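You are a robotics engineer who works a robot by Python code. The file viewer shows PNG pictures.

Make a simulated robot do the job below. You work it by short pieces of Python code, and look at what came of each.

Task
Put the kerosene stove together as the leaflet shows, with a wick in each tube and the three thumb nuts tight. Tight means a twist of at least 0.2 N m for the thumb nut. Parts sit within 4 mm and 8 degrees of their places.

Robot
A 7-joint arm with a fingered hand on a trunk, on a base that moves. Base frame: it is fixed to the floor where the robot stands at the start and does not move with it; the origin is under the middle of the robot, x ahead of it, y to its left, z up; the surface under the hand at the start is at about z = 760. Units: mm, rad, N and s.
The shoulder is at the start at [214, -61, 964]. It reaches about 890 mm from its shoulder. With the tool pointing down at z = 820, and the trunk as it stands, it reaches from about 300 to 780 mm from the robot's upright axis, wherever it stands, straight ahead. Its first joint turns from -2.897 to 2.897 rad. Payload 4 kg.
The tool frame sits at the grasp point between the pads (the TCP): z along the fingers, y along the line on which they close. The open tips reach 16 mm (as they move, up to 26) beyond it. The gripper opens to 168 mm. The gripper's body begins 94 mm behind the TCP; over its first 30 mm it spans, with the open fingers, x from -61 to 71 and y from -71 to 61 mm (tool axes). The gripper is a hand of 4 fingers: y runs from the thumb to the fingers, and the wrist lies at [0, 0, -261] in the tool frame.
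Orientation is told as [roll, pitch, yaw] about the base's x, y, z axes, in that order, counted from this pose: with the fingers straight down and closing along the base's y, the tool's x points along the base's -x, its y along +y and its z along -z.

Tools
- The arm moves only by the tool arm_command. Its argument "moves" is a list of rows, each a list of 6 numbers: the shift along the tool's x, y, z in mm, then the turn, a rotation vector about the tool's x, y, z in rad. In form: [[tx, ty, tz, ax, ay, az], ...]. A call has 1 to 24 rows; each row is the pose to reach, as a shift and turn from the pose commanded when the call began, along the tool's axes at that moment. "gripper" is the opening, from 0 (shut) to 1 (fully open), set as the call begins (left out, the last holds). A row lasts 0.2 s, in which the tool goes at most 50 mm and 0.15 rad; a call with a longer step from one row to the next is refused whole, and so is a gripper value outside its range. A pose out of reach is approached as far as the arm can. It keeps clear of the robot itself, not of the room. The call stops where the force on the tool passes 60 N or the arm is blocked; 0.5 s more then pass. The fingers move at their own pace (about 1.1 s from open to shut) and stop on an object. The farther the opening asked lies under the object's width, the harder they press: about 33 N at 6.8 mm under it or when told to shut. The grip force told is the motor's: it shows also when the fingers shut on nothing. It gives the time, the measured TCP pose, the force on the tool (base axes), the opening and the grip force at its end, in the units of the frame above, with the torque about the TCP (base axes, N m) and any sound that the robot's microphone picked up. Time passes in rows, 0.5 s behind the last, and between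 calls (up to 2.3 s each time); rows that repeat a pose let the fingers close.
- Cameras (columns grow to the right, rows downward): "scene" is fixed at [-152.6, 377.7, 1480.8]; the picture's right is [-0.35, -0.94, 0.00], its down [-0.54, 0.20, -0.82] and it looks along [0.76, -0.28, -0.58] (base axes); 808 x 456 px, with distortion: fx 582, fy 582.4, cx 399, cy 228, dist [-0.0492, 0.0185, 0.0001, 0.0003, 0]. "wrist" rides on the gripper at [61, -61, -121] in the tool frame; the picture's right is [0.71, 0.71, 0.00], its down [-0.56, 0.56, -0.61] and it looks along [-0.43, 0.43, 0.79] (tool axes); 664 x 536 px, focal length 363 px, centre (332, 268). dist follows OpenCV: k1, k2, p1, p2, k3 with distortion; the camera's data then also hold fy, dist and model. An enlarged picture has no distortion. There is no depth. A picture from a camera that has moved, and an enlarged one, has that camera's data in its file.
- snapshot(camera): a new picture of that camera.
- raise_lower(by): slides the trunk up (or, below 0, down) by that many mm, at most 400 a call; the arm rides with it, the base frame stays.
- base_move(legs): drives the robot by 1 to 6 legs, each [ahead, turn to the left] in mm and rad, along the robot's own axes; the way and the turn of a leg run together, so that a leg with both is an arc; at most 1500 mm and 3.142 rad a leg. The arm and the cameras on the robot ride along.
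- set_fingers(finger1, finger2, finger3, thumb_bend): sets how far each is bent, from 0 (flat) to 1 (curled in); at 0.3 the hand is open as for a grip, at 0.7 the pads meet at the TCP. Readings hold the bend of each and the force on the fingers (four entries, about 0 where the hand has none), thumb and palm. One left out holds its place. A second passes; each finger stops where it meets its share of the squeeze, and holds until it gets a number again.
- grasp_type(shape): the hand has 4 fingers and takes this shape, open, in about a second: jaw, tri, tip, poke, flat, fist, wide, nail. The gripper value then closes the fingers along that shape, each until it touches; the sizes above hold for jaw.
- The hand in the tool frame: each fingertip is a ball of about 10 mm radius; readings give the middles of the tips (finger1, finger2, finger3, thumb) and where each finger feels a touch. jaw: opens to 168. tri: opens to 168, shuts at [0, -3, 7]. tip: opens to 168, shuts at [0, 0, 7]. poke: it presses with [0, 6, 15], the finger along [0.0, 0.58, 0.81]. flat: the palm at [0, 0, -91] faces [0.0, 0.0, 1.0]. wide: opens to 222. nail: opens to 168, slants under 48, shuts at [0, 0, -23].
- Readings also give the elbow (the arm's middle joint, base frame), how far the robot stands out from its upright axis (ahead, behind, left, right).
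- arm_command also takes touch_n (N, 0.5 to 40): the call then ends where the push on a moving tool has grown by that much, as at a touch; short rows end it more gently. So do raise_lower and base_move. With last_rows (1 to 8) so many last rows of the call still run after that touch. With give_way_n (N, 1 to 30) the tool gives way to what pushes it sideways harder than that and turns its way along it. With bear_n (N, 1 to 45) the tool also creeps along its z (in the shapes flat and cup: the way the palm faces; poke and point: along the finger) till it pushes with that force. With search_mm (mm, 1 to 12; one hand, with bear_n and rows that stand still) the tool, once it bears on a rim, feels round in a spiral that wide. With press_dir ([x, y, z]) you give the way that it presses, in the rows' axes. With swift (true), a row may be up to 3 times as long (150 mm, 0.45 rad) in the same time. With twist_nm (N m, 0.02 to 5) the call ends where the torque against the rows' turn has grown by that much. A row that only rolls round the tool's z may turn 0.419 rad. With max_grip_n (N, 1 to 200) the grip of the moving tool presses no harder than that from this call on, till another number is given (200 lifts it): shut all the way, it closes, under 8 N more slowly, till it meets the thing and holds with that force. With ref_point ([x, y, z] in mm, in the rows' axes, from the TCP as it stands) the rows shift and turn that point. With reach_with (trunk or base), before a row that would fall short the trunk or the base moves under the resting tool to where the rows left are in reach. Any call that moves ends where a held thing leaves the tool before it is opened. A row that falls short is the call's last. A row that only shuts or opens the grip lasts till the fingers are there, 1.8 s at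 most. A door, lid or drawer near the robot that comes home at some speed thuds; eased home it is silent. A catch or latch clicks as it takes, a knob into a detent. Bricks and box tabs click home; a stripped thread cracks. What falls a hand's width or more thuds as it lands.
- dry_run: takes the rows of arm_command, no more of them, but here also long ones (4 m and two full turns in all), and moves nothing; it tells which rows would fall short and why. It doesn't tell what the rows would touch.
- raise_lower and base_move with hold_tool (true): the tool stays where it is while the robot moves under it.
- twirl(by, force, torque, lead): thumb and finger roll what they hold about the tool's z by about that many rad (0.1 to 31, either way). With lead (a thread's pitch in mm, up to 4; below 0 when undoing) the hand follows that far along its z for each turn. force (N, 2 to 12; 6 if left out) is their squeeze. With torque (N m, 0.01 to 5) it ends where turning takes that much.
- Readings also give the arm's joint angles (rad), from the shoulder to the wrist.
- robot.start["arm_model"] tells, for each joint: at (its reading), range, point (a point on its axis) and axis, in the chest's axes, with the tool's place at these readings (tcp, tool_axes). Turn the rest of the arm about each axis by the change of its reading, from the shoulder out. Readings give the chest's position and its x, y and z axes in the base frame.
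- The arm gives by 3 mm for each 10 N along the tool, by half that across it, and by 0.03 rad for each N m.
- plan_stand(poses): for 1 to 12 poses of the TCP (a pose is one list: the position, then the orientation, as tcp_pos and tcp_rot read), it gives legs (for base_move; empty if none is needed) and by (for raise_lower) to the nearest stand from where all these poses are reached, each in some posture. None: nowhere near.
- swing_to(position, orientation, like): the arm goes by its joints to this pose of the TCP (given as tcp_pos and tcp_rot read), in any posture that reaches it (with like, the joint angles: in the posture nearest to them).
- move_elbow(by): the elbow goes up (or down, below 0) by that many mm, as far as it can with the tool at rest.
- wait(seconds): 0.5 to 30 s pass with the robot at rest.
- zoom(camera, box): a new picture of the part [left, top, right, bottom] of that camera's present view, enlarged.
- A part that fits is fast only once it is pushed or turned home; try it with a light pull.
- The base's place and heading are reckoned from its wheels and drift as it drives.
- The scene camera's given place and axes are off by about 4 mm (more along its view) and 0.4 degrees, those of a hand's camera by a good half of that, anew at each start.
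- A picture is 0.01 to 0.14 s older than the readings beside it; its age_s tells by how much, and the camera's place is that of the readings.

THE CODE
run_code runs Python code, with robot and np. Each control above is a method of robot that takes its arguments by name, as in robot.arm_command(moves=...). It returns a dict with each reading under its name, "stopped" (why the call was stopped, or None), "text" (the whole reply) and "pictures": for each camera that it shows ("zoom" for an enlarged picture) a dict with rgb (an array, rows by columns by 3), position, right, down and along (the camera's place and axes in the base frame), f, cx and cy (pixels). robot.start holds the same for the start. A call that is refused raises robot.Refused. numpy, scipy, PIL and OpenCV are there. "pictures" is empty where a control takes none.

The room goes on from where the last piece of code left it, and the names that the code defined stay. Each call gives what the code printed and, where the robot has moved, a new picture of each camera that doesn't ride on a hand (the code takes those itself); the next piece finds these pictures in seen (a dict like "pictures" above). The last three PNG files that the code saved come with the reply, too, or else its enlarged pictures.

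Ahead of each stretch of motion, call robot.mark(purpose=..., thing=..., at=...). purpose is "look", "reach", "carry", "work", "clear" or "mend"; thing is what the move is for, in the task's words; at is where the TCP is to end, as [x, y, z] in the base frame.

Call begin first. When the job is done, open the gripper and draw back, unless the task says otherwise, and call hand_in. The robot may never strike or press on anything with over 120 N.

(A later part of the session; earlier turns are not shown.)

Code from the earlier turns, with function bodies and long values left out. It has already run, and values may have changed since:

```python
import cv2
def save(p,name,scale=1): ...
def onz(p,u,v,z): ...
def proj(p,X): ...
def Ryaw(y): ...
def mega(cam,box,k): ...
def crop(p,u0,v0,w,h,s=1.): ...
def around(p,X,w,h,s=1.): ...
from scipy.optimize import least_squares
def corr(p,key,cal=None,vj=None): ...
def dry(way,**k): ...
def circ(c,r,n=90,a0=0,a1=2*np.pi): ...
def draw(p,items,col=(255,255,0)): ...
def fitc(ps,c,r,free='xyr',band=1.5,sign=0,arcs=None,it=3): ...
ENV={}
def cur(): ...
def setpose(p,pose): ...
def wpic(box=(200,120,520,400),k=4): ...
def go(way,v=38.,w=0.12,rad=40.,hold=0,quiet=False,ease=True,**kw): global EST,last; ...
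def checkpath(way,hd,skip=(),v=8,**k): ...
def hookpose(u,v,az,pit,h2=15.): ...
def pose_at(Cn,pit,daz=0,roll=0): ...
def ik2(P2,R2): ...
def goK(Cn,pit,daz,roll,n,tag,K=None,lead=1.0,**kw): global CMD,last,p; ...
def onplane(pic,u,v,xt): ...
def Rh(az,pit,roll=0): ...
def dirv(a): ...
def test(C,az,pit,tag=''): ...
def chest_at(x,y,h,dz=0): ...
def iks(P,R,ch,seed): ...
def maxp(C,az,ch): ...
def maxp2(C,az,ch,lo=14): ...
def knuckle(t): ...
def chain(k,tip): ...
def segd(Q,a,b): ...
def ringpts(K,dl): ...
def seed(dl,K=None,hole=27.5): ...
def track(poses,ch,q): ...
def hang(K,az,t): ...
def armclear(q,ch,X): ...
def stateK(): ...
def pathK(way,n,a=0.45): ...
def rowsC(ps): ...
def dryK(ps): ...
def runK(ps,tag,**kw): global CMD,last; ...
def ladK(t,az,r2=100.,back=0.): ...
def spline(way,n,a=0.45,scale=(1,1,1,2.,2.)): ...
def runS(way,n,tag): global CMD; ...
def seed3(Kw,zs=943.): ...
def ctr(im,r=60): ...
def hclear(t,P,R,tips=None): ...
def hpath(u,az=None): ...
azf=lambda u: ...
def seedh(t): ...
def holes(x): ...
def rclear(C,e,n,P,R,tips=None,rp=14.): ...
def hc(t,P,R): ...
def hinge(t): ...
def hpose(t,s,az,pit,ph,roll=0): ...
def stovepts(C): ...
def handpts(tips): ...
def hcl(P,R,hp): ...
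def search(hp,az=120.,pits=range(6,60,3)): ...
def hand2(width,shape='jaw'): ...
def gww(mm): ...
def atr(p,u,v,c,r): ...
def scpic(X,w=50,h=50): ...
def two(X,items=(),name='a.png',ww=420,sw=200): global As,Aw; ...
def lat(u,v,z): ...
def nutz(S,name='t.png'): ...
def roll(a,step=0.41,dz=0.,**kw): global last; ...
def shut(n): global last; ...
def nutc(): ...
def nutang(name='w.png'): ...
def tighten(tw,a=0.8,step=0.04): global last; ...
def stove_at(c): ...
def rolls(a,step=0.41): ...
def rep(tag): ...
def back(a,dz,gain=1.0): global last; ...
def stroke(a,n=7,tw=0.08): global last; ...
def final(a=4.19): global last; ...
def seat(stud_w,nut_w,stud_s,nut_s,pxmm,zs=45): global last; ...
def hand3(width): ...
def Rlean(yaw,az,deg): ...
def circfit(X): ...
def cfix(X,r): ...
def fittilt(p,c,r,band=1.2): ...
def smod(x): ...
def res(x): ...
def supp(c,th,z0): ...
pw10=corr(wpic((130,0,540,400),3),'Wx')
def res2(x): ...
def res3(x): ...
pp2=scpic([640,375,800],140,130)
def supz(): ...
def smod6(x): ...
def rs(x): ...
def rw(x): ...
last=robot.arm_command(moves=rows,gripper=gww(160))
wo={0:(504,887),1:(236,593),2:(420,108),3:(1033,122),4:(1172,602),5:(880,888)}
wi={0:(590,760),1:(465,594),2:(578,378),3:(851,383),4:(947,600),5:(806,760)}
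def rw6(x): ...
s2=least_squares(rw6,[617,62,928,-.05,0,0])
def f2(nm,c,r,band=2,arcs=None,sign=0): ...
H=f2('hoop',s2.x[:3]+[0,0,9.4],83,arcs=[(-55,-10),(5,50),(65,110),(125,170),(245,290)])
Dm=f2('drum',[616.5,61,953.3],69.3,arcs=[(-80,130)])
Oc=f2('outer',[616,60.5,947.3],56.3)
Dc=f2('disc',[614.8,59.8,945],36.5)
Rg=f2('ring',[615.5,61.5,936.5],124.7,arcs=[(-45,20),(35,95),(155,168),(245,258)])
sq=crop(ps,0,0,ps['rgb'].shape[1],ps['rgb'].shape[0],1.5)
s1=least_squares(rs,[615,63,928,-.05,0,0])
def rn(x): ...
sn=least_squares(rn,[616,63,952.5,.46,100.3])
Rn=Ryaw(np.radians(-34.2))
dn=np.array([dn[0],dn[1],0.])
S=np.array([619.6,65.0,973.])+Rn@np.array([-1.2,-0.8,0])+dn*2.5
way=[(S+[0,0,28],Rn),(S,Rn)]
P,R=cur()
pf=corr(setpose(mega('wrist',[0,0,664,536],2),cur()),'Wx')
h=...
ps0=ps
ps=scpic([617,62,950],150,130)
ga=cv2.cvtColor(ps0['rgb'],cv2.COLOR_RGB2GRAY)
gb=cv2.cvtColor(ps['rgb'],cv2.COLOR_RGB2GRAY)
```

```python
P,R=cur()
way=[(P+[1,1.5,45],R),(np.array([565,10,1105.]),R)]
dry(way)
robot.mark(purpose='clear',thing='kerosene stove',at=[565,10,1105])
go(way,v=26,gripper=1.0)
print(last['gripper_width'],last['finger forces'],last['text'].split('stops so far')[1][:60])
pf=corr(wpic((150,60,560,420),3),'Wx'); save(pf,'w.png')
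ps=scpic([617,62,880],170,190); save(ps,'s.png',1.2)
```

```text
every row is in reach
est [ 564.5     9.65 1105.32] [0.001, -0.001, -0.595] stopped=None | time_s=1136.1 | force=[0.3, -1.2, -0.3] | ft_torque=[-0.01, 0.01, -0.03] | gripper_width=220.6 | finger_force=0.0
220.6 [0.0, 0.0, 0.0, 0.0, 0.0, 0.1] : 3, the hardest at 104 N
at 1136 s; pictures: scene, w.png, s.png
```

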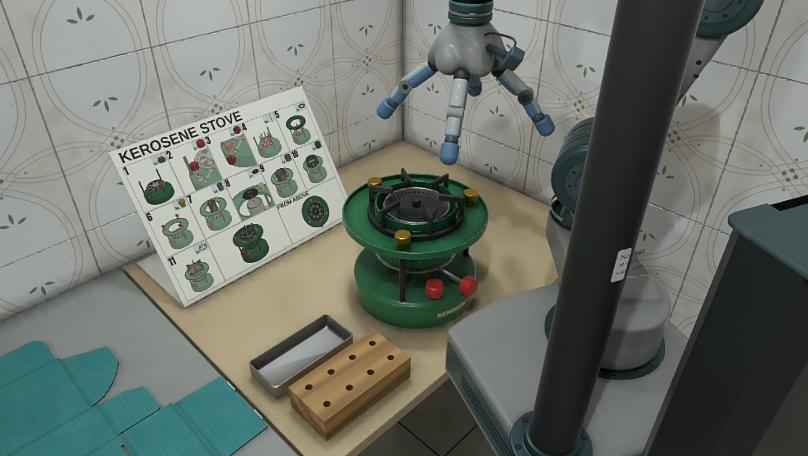

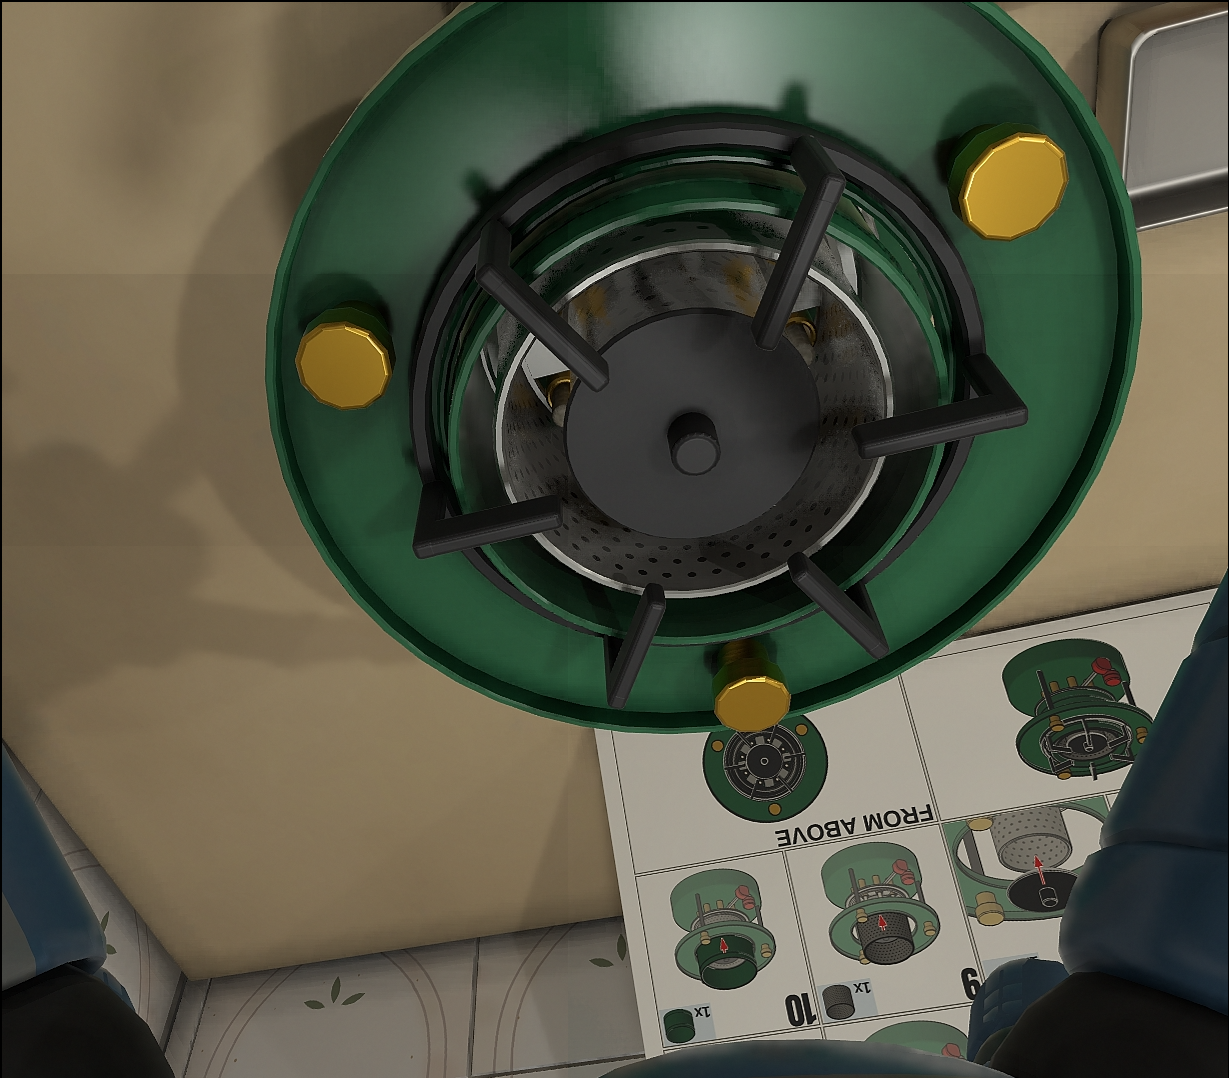

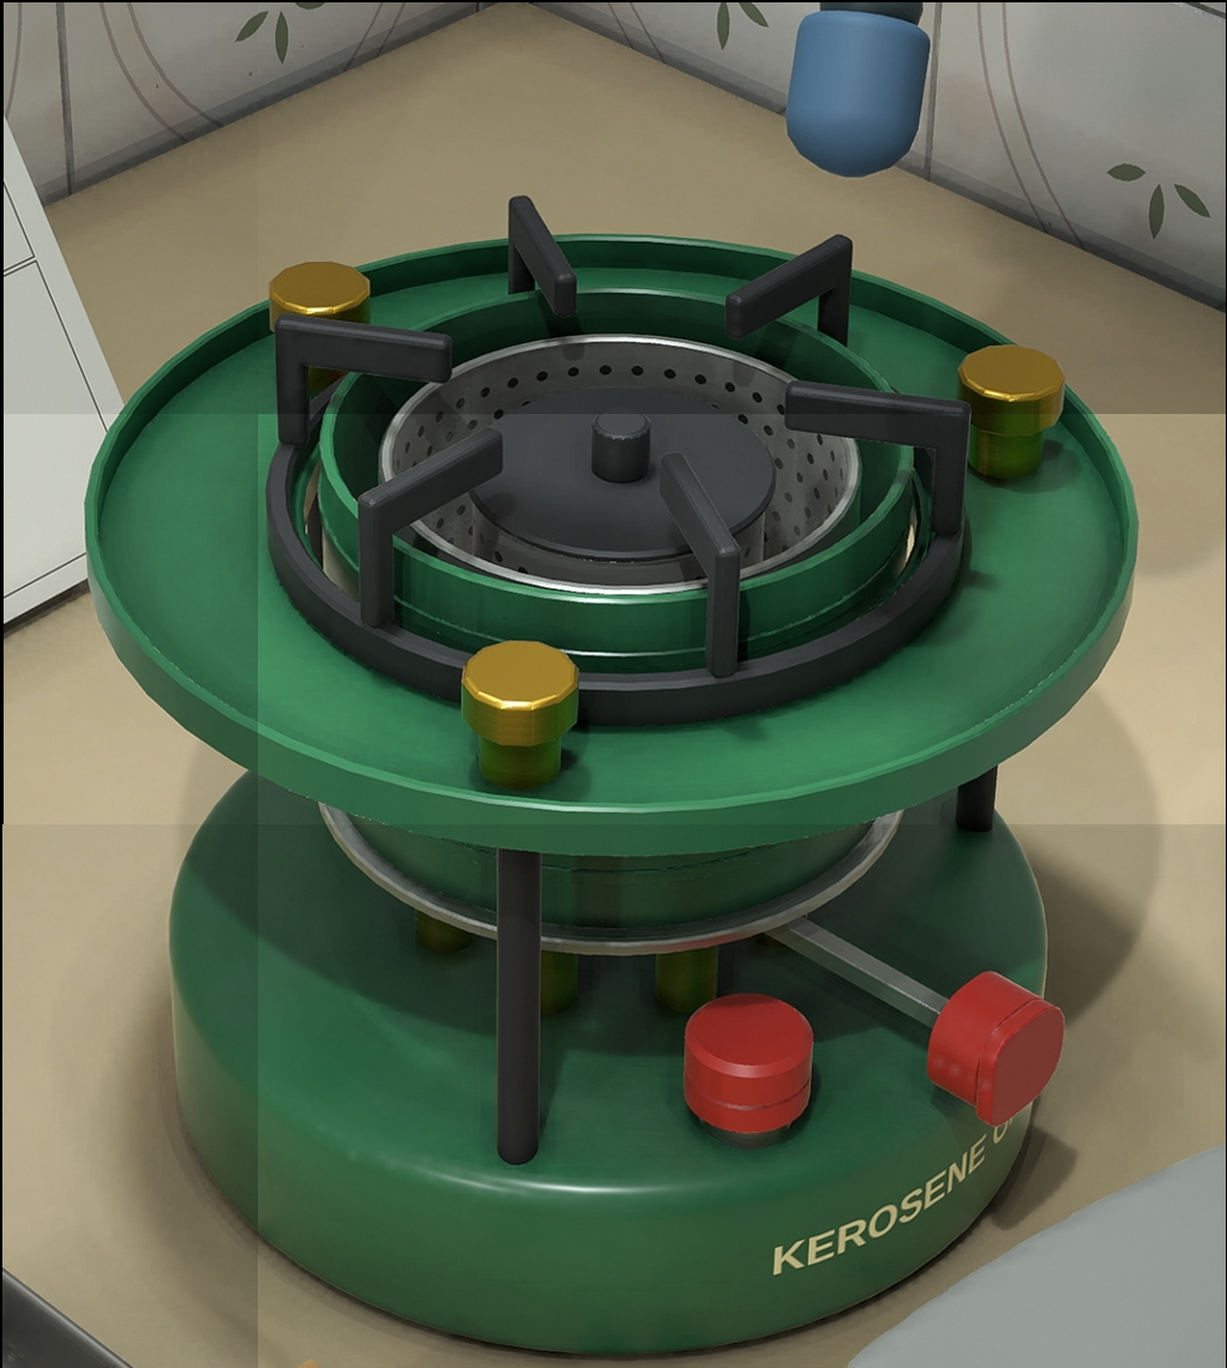

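```python
N=[fitc(pf,onz(pf,*uv,952.5),12.7,'xy',band=1.5)[0][:2] for uv in [(752,704),(1014,185),(343,365)]]
C=np.mean(N,0); print('nuts',N,'centre',C,[round(float(np.degrees(np.arctan2(*(n-C)[::-1]))),1) for n in N])
wo={0:(616,700),1:(424,551),2:(489,272),3:(833,180),4:(1019,415),5:(880,650)}; wi={0:(655,607),1:(553,521),2:(598,383),3:(766,341),4:(868,449),5:(799,574)}
s2=least_squares(rw6,[617,62,928,-.05,0,0]); print('support',s2.x[:3],'off',s2.x[:2]-C,np.degrees(s2.x[3:]),np.sqrt(np.mean(s2.fun**2)))
for nm,z,r in (('drum',953.3,69.3),('outer',947.3,56.3),('disc',945,36.5),('ring',936.5,124.7),('hoop',938,83)):
    a=fitc(pf,[*C,z],r,'xy',band=2); print(nm,a[0][:2]-C,a[1])
# nuts unturned? compare facets before the pan support and now
now=scpic([619,60,900],130,130)
def nutcrop(p,c): return around(p,np.array([*c,948.]),110,110,3)['rgb']
old=ps0
rowsim=[np.hstack([nutcrop(p,c) for c in ((706,108),(532,116),(610,-37))]) for p in (pp2 if False else old,ps)]
save(np.vstack(rowsim),'n.png')
```

```text
nuts [array([708.21, 107.44]), array([533.22, 117.14]), array([611.96, -37.59])] centre [617.8   62.33] [26.5, 147.1, -93.3]
support [618.12  62.92 927.88] off [0.32 0.58] [-4.19 -0.36 -0.46] 2.2255457123263414
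drum [1.01 0.06] 0.21
outer [ 0.07 -0.63] 0.08
disc [-1.63 -1.29] 0.22
ring [1.44 1.25] 0.18
hoop [1.42 1.47] 0.27
at 1136 s; pictures: n.png
```

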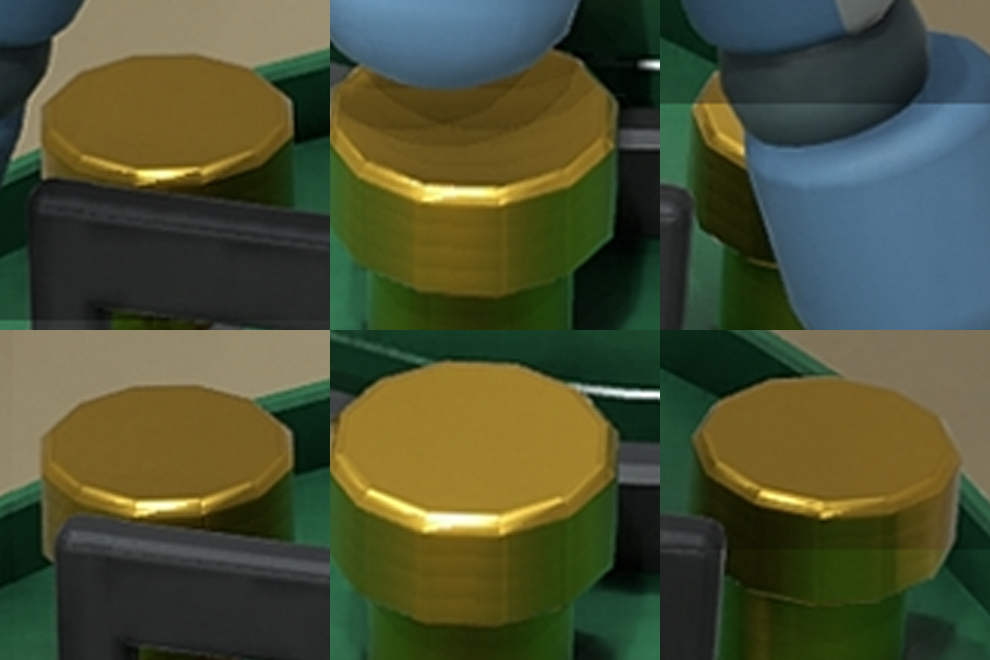

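```python
def topview(p,c,z=952.0,n=300,s=0.12):
    g=(np.arange(n)-n/2)*s; X,Y=np.meshgrid(g,-g); W=np.stack([c[0]+X.ravel(),c[1]+Y.ravel(),np.full(n*n,z)],1)
    uv=proj(p,W).astype(np.float32).reshape(n,n,2); return cv2.remap(p['rgb'],uv[...,0],uv[...,1],cv2.INTER_CUBIC)
save(np.vstack([np.hstack([topview(p,c+d) for c in N]) for p,d in ((pw10,np.array([0,-2.])),(pf,0))]),'n.png',1.3)
```

```text
at 1136 s; pictures: n.png
```

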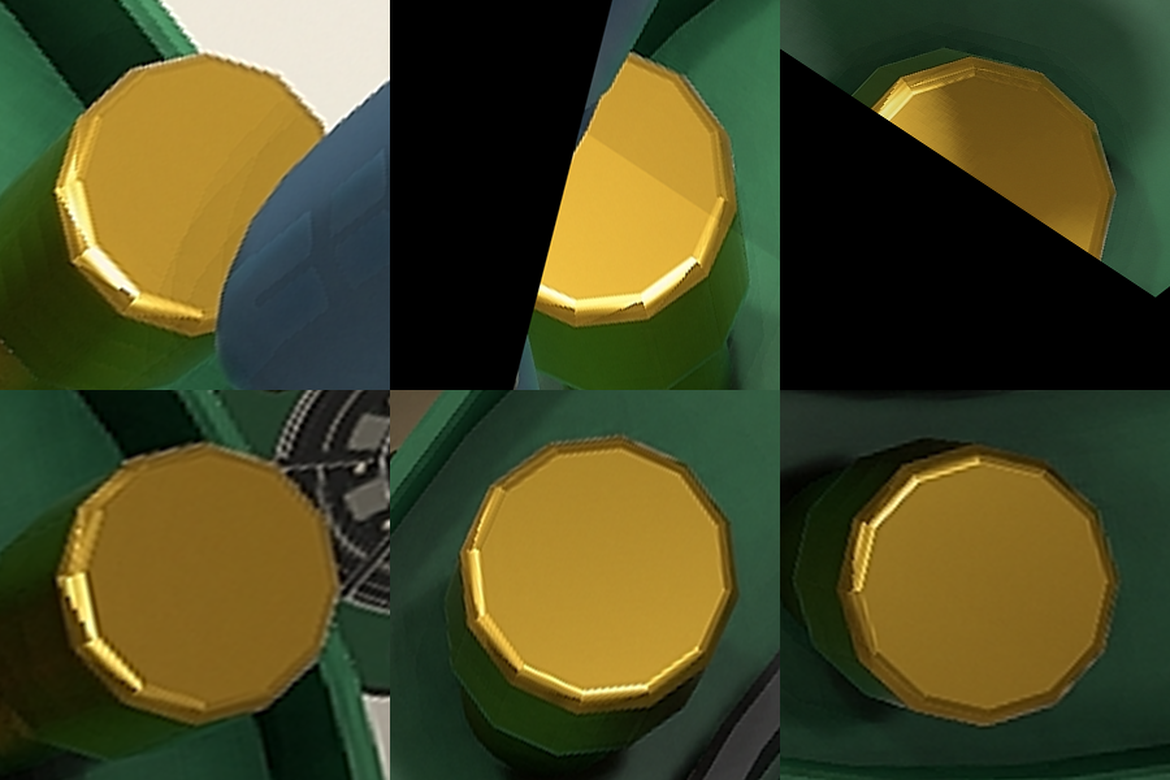

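Request:
hand_in()

```text
Handed in.
```

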